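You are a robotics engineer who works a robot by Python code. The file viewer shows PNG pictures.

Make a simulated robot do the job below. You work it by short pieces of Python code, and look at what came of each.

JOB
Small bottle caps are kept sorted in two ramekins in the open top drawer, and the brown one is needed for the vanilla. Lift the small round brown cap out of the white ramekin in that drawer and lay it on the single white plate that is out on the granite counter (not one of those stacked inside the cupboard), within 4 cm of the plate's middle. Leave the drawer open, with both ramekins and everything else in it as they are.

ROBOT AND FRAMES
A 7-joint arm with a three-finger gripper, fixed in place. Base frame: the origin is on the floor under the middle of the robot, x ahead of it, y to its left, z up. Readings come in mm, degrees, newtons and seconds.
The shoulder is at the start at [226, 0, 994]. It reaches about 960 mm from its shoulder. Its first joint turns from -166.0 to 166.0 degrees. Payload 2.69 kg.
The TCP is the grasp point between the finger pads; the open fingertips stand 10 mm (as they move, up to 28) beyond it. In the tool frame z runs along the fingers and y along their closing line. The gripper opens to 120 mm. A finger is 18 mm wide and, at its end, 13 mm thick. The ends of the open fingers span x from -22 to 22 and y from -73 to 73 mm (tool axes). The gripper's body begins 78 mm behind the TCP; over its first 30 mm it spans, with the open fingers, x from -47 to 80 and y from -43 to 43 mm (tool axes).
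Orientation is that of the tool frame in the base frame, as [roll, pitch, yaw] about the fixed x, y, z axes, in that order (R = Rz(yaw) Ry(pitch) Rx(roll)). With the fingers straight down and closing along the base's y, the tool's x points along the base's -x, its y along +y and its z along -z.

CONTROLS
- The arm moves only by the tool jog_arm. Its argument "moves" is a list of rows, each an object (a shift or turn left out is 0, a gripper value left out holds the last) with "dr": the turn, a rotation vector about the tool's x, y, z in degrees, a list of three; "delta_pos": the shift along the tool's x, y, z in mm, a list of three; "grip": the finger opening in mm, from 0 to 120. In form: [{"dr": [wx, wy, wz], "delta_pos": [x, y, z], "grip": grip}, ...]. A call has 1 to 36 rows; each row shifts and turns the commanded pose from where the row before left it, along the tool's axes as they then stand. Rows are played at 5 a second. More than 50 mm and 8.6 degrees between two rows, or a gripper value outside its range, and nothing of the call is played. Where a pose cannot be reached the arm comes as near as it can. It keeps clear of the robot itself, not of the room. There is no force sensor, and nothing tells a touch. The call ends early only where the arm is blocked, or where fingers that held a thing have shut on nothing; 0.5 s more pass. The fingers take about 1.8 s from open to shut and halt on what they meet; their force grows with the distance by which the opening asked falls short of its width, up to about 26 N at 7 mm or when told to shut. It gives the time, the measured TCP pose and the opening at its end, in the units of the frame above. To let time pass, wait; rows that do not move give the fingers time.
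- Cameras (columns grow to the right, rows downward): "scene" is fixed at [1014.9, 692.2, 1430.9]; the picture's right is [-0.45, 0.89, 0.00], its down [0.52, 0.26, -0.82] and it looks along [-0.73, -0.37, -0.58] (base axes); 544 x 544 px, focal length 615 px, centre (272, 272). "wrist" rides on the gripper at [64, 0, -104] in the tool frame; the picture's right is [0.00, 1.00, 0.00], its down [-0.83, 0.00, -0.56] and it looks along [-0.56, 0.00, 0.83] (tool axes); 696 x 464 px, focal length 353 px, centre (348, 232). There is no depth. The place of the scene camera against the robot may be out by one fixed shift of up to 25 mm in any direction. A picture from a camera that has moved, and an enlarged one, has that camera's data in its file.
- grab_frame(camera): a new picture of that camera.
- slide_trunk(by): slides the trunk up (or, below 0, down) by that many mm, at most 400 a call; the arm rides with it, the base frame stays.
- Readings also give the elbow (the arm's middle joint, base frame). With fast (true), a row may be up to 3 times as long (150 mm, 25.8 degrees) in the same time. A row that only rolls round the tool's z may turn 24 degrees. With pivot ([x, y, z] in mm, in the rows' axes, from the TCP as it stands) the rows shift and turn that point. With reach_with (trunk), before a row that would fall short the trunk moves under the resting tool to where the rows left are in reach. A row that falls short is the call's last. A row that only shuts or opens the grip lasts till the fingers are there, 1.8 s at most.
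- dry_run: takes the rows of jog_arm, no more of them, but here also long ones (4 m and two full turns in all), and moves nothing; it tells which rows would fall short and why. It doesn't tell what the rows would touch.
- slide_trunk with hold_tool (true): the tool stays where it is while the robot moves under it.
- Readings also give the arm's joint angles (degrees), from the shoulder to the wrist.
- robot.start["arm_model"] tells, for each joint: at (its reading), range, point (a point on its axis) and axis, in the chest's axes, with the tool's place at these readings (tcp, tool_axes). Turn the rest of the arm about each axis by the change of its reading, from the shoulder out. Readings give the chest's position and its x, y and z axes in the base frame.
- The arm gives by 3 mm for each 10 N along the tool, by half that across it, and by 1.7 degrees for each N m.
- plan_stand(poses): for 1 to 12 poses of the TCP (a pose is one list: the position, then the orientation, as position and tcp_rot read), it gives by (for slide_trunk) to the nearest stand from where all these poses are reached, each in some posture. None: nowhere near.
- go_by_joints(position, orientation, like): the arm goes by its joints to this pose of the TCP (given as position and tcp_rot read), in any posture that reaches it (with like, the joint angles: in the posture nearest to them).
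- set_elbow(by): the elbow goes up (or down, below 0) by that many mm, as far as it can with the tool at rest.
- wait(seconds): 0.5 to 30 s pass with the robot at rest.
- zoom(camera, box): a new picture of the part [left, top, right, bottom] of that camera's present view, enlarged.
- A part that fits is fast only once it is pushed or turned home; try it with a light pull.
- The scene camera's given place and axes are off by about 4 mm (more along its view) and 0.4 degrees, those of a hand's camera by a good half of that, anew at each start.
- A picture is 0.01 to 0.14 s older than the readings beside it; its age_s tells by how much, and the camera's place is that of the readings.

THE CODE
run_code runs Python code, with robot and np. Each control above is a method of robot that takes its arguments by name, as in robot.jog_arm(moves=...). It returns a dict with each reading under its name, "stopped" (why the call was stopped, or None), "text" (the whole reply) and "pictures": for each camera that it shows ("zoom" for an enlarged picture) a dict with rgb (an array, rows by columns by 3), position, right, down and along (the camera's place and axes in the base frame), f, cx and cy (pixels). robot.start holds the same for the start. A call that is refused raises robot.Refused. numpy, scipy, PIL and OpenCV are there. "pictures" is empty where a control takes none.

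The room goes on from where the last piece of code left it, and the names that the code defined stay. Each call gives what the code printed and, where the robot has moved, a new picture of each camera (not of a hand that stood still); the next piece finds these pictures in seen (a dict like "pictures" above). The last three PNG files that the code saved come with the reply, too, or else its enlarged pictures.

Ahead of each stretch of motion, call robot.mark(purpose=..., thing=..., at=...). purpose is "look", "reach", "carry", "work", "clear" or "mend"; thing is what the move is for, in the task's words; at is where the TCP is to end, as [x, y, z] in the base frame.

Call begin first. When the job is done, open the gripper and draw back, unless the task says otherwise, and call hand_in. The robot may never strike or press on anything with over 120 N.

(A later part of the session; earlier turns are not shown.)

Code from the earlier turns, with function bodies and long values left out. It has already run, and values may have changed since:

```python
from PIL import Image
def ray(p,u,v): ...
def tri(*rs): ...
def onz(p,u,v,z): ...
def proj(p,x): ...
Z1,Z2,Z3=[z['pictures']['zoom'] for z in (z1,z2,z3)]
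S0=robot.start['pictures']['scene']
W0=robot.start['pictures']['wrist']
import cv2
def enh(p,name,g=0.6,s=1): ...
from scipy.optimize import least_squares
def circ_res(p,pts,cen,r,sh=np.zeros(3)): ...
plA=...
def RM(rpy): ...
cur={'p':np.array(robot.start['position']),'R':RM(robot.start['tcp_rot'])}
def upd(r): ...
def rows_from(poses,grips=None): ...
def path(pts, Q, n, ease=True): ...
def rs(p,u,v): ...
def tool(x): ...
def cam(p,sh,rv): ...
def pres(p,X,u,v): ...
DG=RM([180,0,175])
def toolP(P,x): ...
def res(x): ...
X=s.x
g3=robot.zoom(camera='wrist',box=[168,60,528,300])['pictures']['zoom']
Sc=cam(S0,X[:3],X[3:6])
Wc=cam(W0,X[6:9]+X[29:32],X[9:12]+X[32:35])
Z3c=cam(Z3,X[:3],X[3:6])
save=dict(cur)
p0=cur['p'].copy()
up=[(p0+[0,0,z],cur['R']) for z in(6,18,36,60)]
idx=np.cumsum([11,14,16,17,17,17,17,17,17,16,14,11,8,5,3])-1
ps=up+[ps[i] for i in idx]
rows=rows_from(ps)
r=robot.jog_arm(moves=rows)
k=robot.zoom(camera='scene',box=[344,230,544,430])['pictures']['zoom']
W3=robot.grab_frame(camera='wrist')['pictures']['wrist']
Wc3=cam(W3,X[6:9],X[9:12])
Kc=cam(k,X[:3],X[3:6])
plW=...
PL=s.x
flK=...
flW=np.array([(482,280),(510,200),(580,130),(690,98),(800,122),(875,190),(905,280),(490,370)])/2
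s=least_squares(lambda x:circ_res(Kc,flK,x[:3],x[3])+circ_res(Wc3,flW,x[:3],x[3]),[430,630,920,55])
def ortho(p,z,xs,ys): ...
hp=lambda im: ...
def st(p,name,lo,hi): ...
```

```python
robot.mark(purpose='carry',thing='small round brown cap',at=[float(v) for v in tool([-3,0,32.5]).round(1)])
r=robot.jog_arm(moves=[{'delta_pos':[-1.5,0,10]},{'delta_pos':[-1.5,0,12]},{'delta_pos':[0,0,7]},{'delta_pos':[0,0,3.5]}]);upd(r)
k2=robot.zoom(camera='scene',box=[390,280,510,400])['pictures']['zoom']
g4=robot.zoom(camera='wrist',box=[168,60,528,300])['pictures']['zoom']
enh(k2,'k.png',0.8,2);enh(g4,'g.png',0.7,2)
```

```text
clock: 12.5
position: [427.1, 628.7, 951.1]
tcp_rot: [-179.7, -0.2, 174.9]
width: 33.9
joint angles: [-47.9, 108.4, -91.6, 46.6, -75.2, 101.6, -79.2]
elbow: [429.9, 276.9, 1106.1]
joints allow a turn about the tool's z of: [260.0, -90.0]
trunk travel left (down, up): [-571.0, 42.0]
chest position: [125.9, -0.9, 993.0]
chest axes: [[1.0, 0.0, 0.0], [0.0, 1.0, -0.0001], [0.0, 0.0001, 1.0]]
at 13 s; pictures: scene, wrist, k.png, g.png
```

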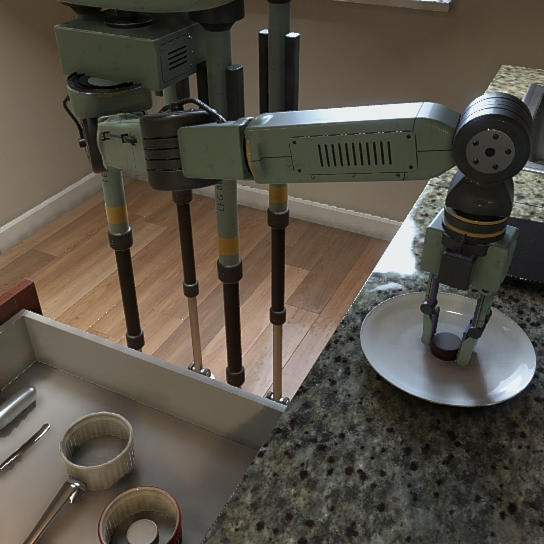

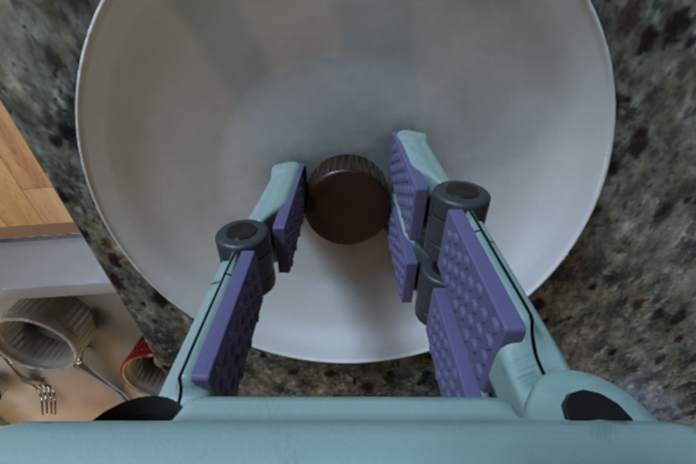

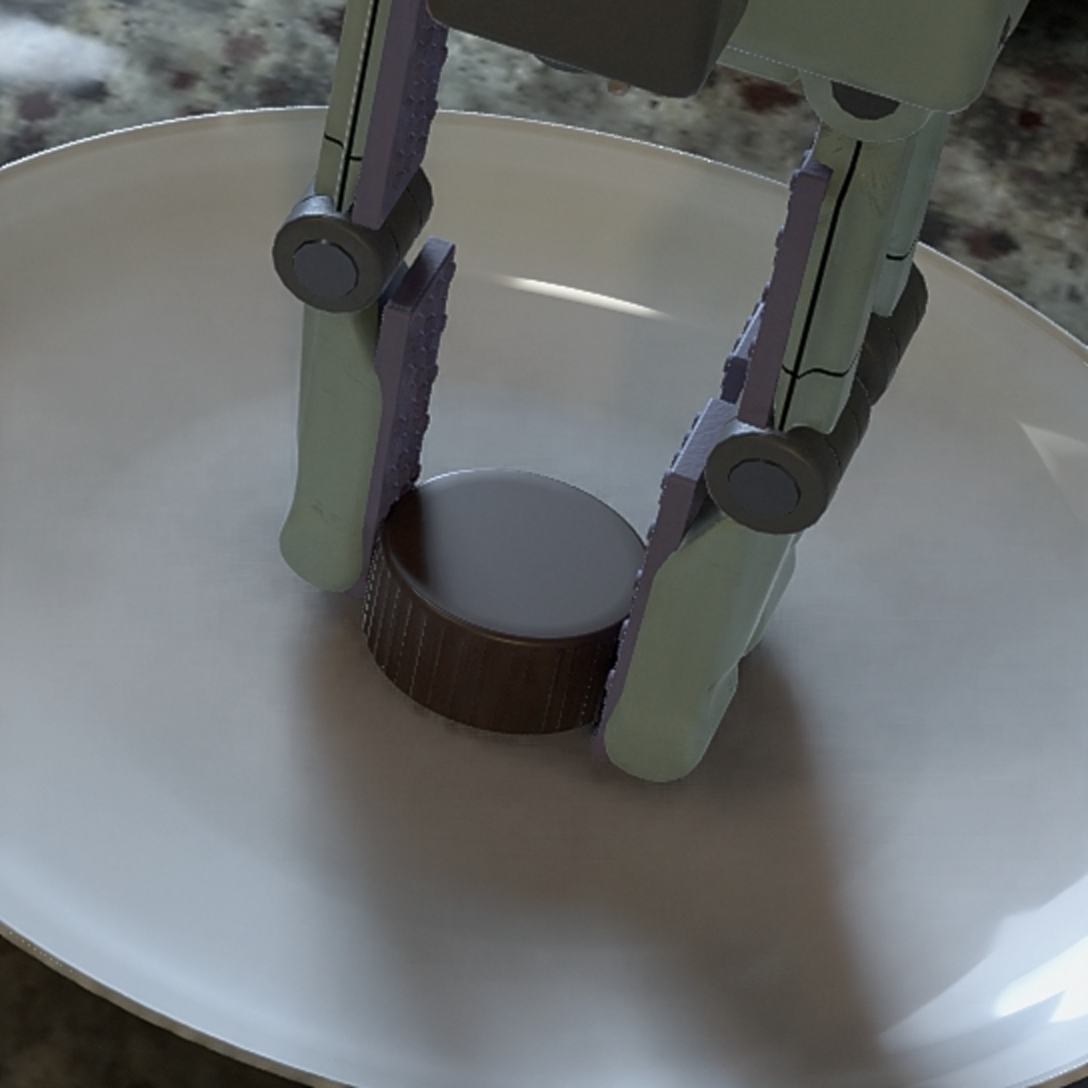

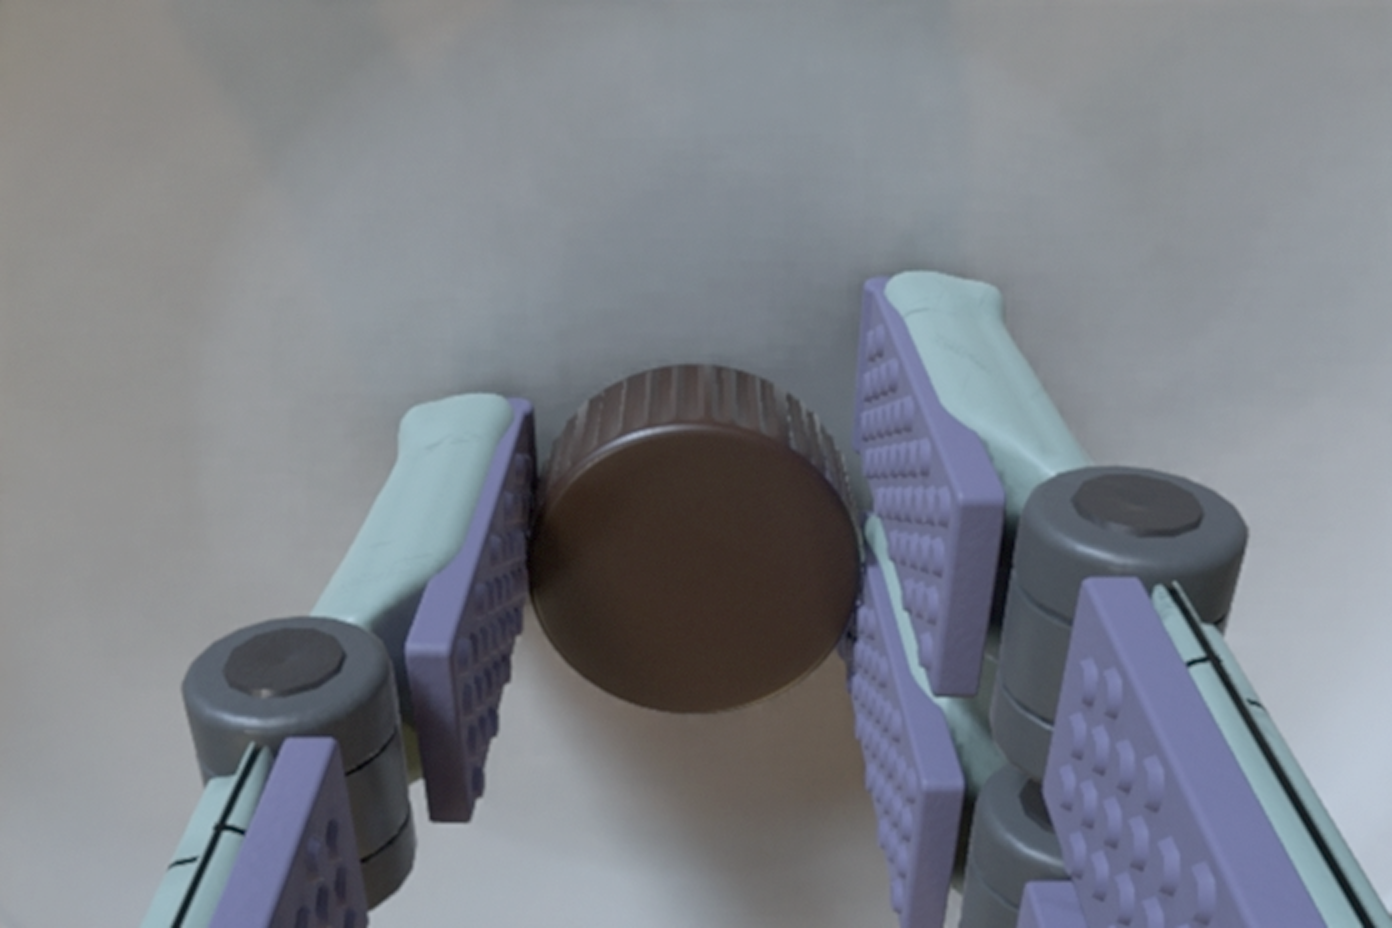

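```python
robot.mark(purpose='clear',thing='small round brown cap',at=[float(v) for v in tool([10,-45,-110]).round(1)])
r=robot.jog_arm(moves=[{'grip':52},{'delta_pos':[0,0,-12],'grip':80},{'delta_pos':[0,0,-28]},{'delta_pos':[3,-14,-34]},{'delta_pos':[4,-20,-26]},{'delta_pos':[3,-11,-10]}]);upd(r)
k3=robot.zoom(camera='scene',box=[344,250,544,450])['pictures']['zoom']
k4=robot.zoom(camera='scene',box=[0,260,300,544])['pictures']['zoom']
print('cap top at the plate middle would show at',proj(cam(k3,X[:3],X[3:6]),[PL[0],PL[1],935]))
```

```text
clock: 14.6
position: [412.1, 583.7, 1059.7]
tcp_rot: [-179.8, -0.1, 175.0]
width: 80.1
joint angles: [-44.3, 117.5, -86.3, 49.9, -70.3, 110.0, -76.3]
elbow: [430.0, 246.0, 1161.9]
joints allow a turn about the tool's z of: [250.0, -90.0]
trunk travel left (down, up): [-571.0, 42.0]
chest position: [125.9, -0.8, 993.0]
chest axes: [[1.0, 0.0, -0.0001], [0.0, 1.0, -0.0001], [0.0001, 0.0001, 1.0]]
cap top at the plate middle would show at [277.47433246 248.7478606 ]
at 15 s; pictures: scene, wrist, 040_zoom.png, 041_zoom.png
```

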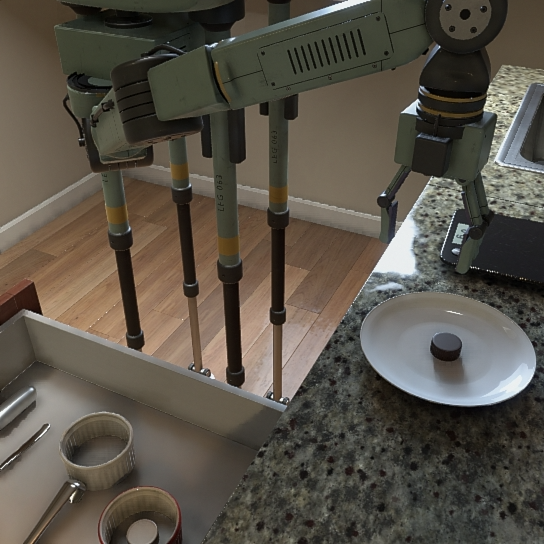

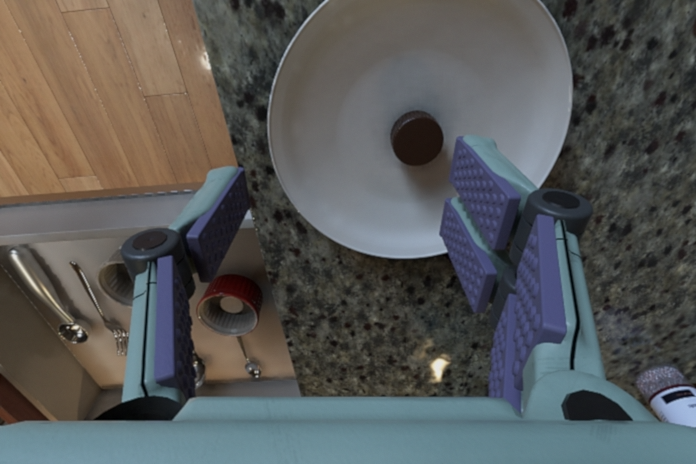

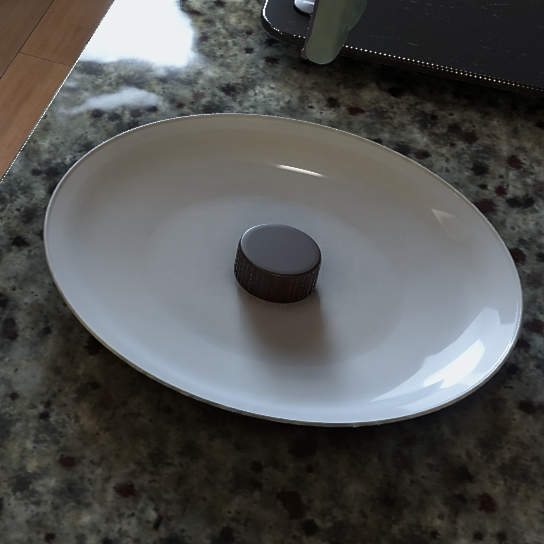

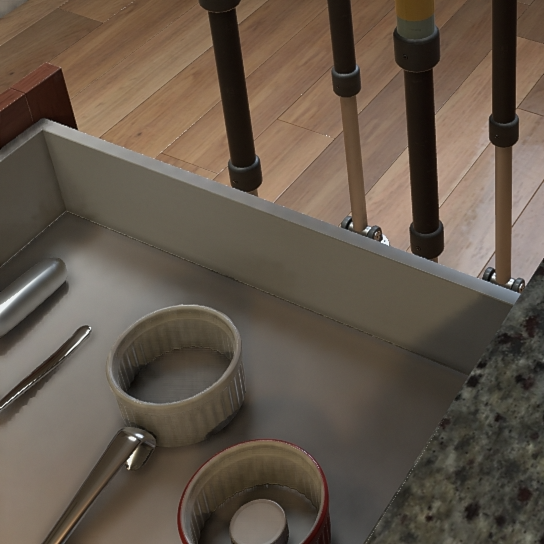

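Request:
hand_in()

```text
Handed in.
```

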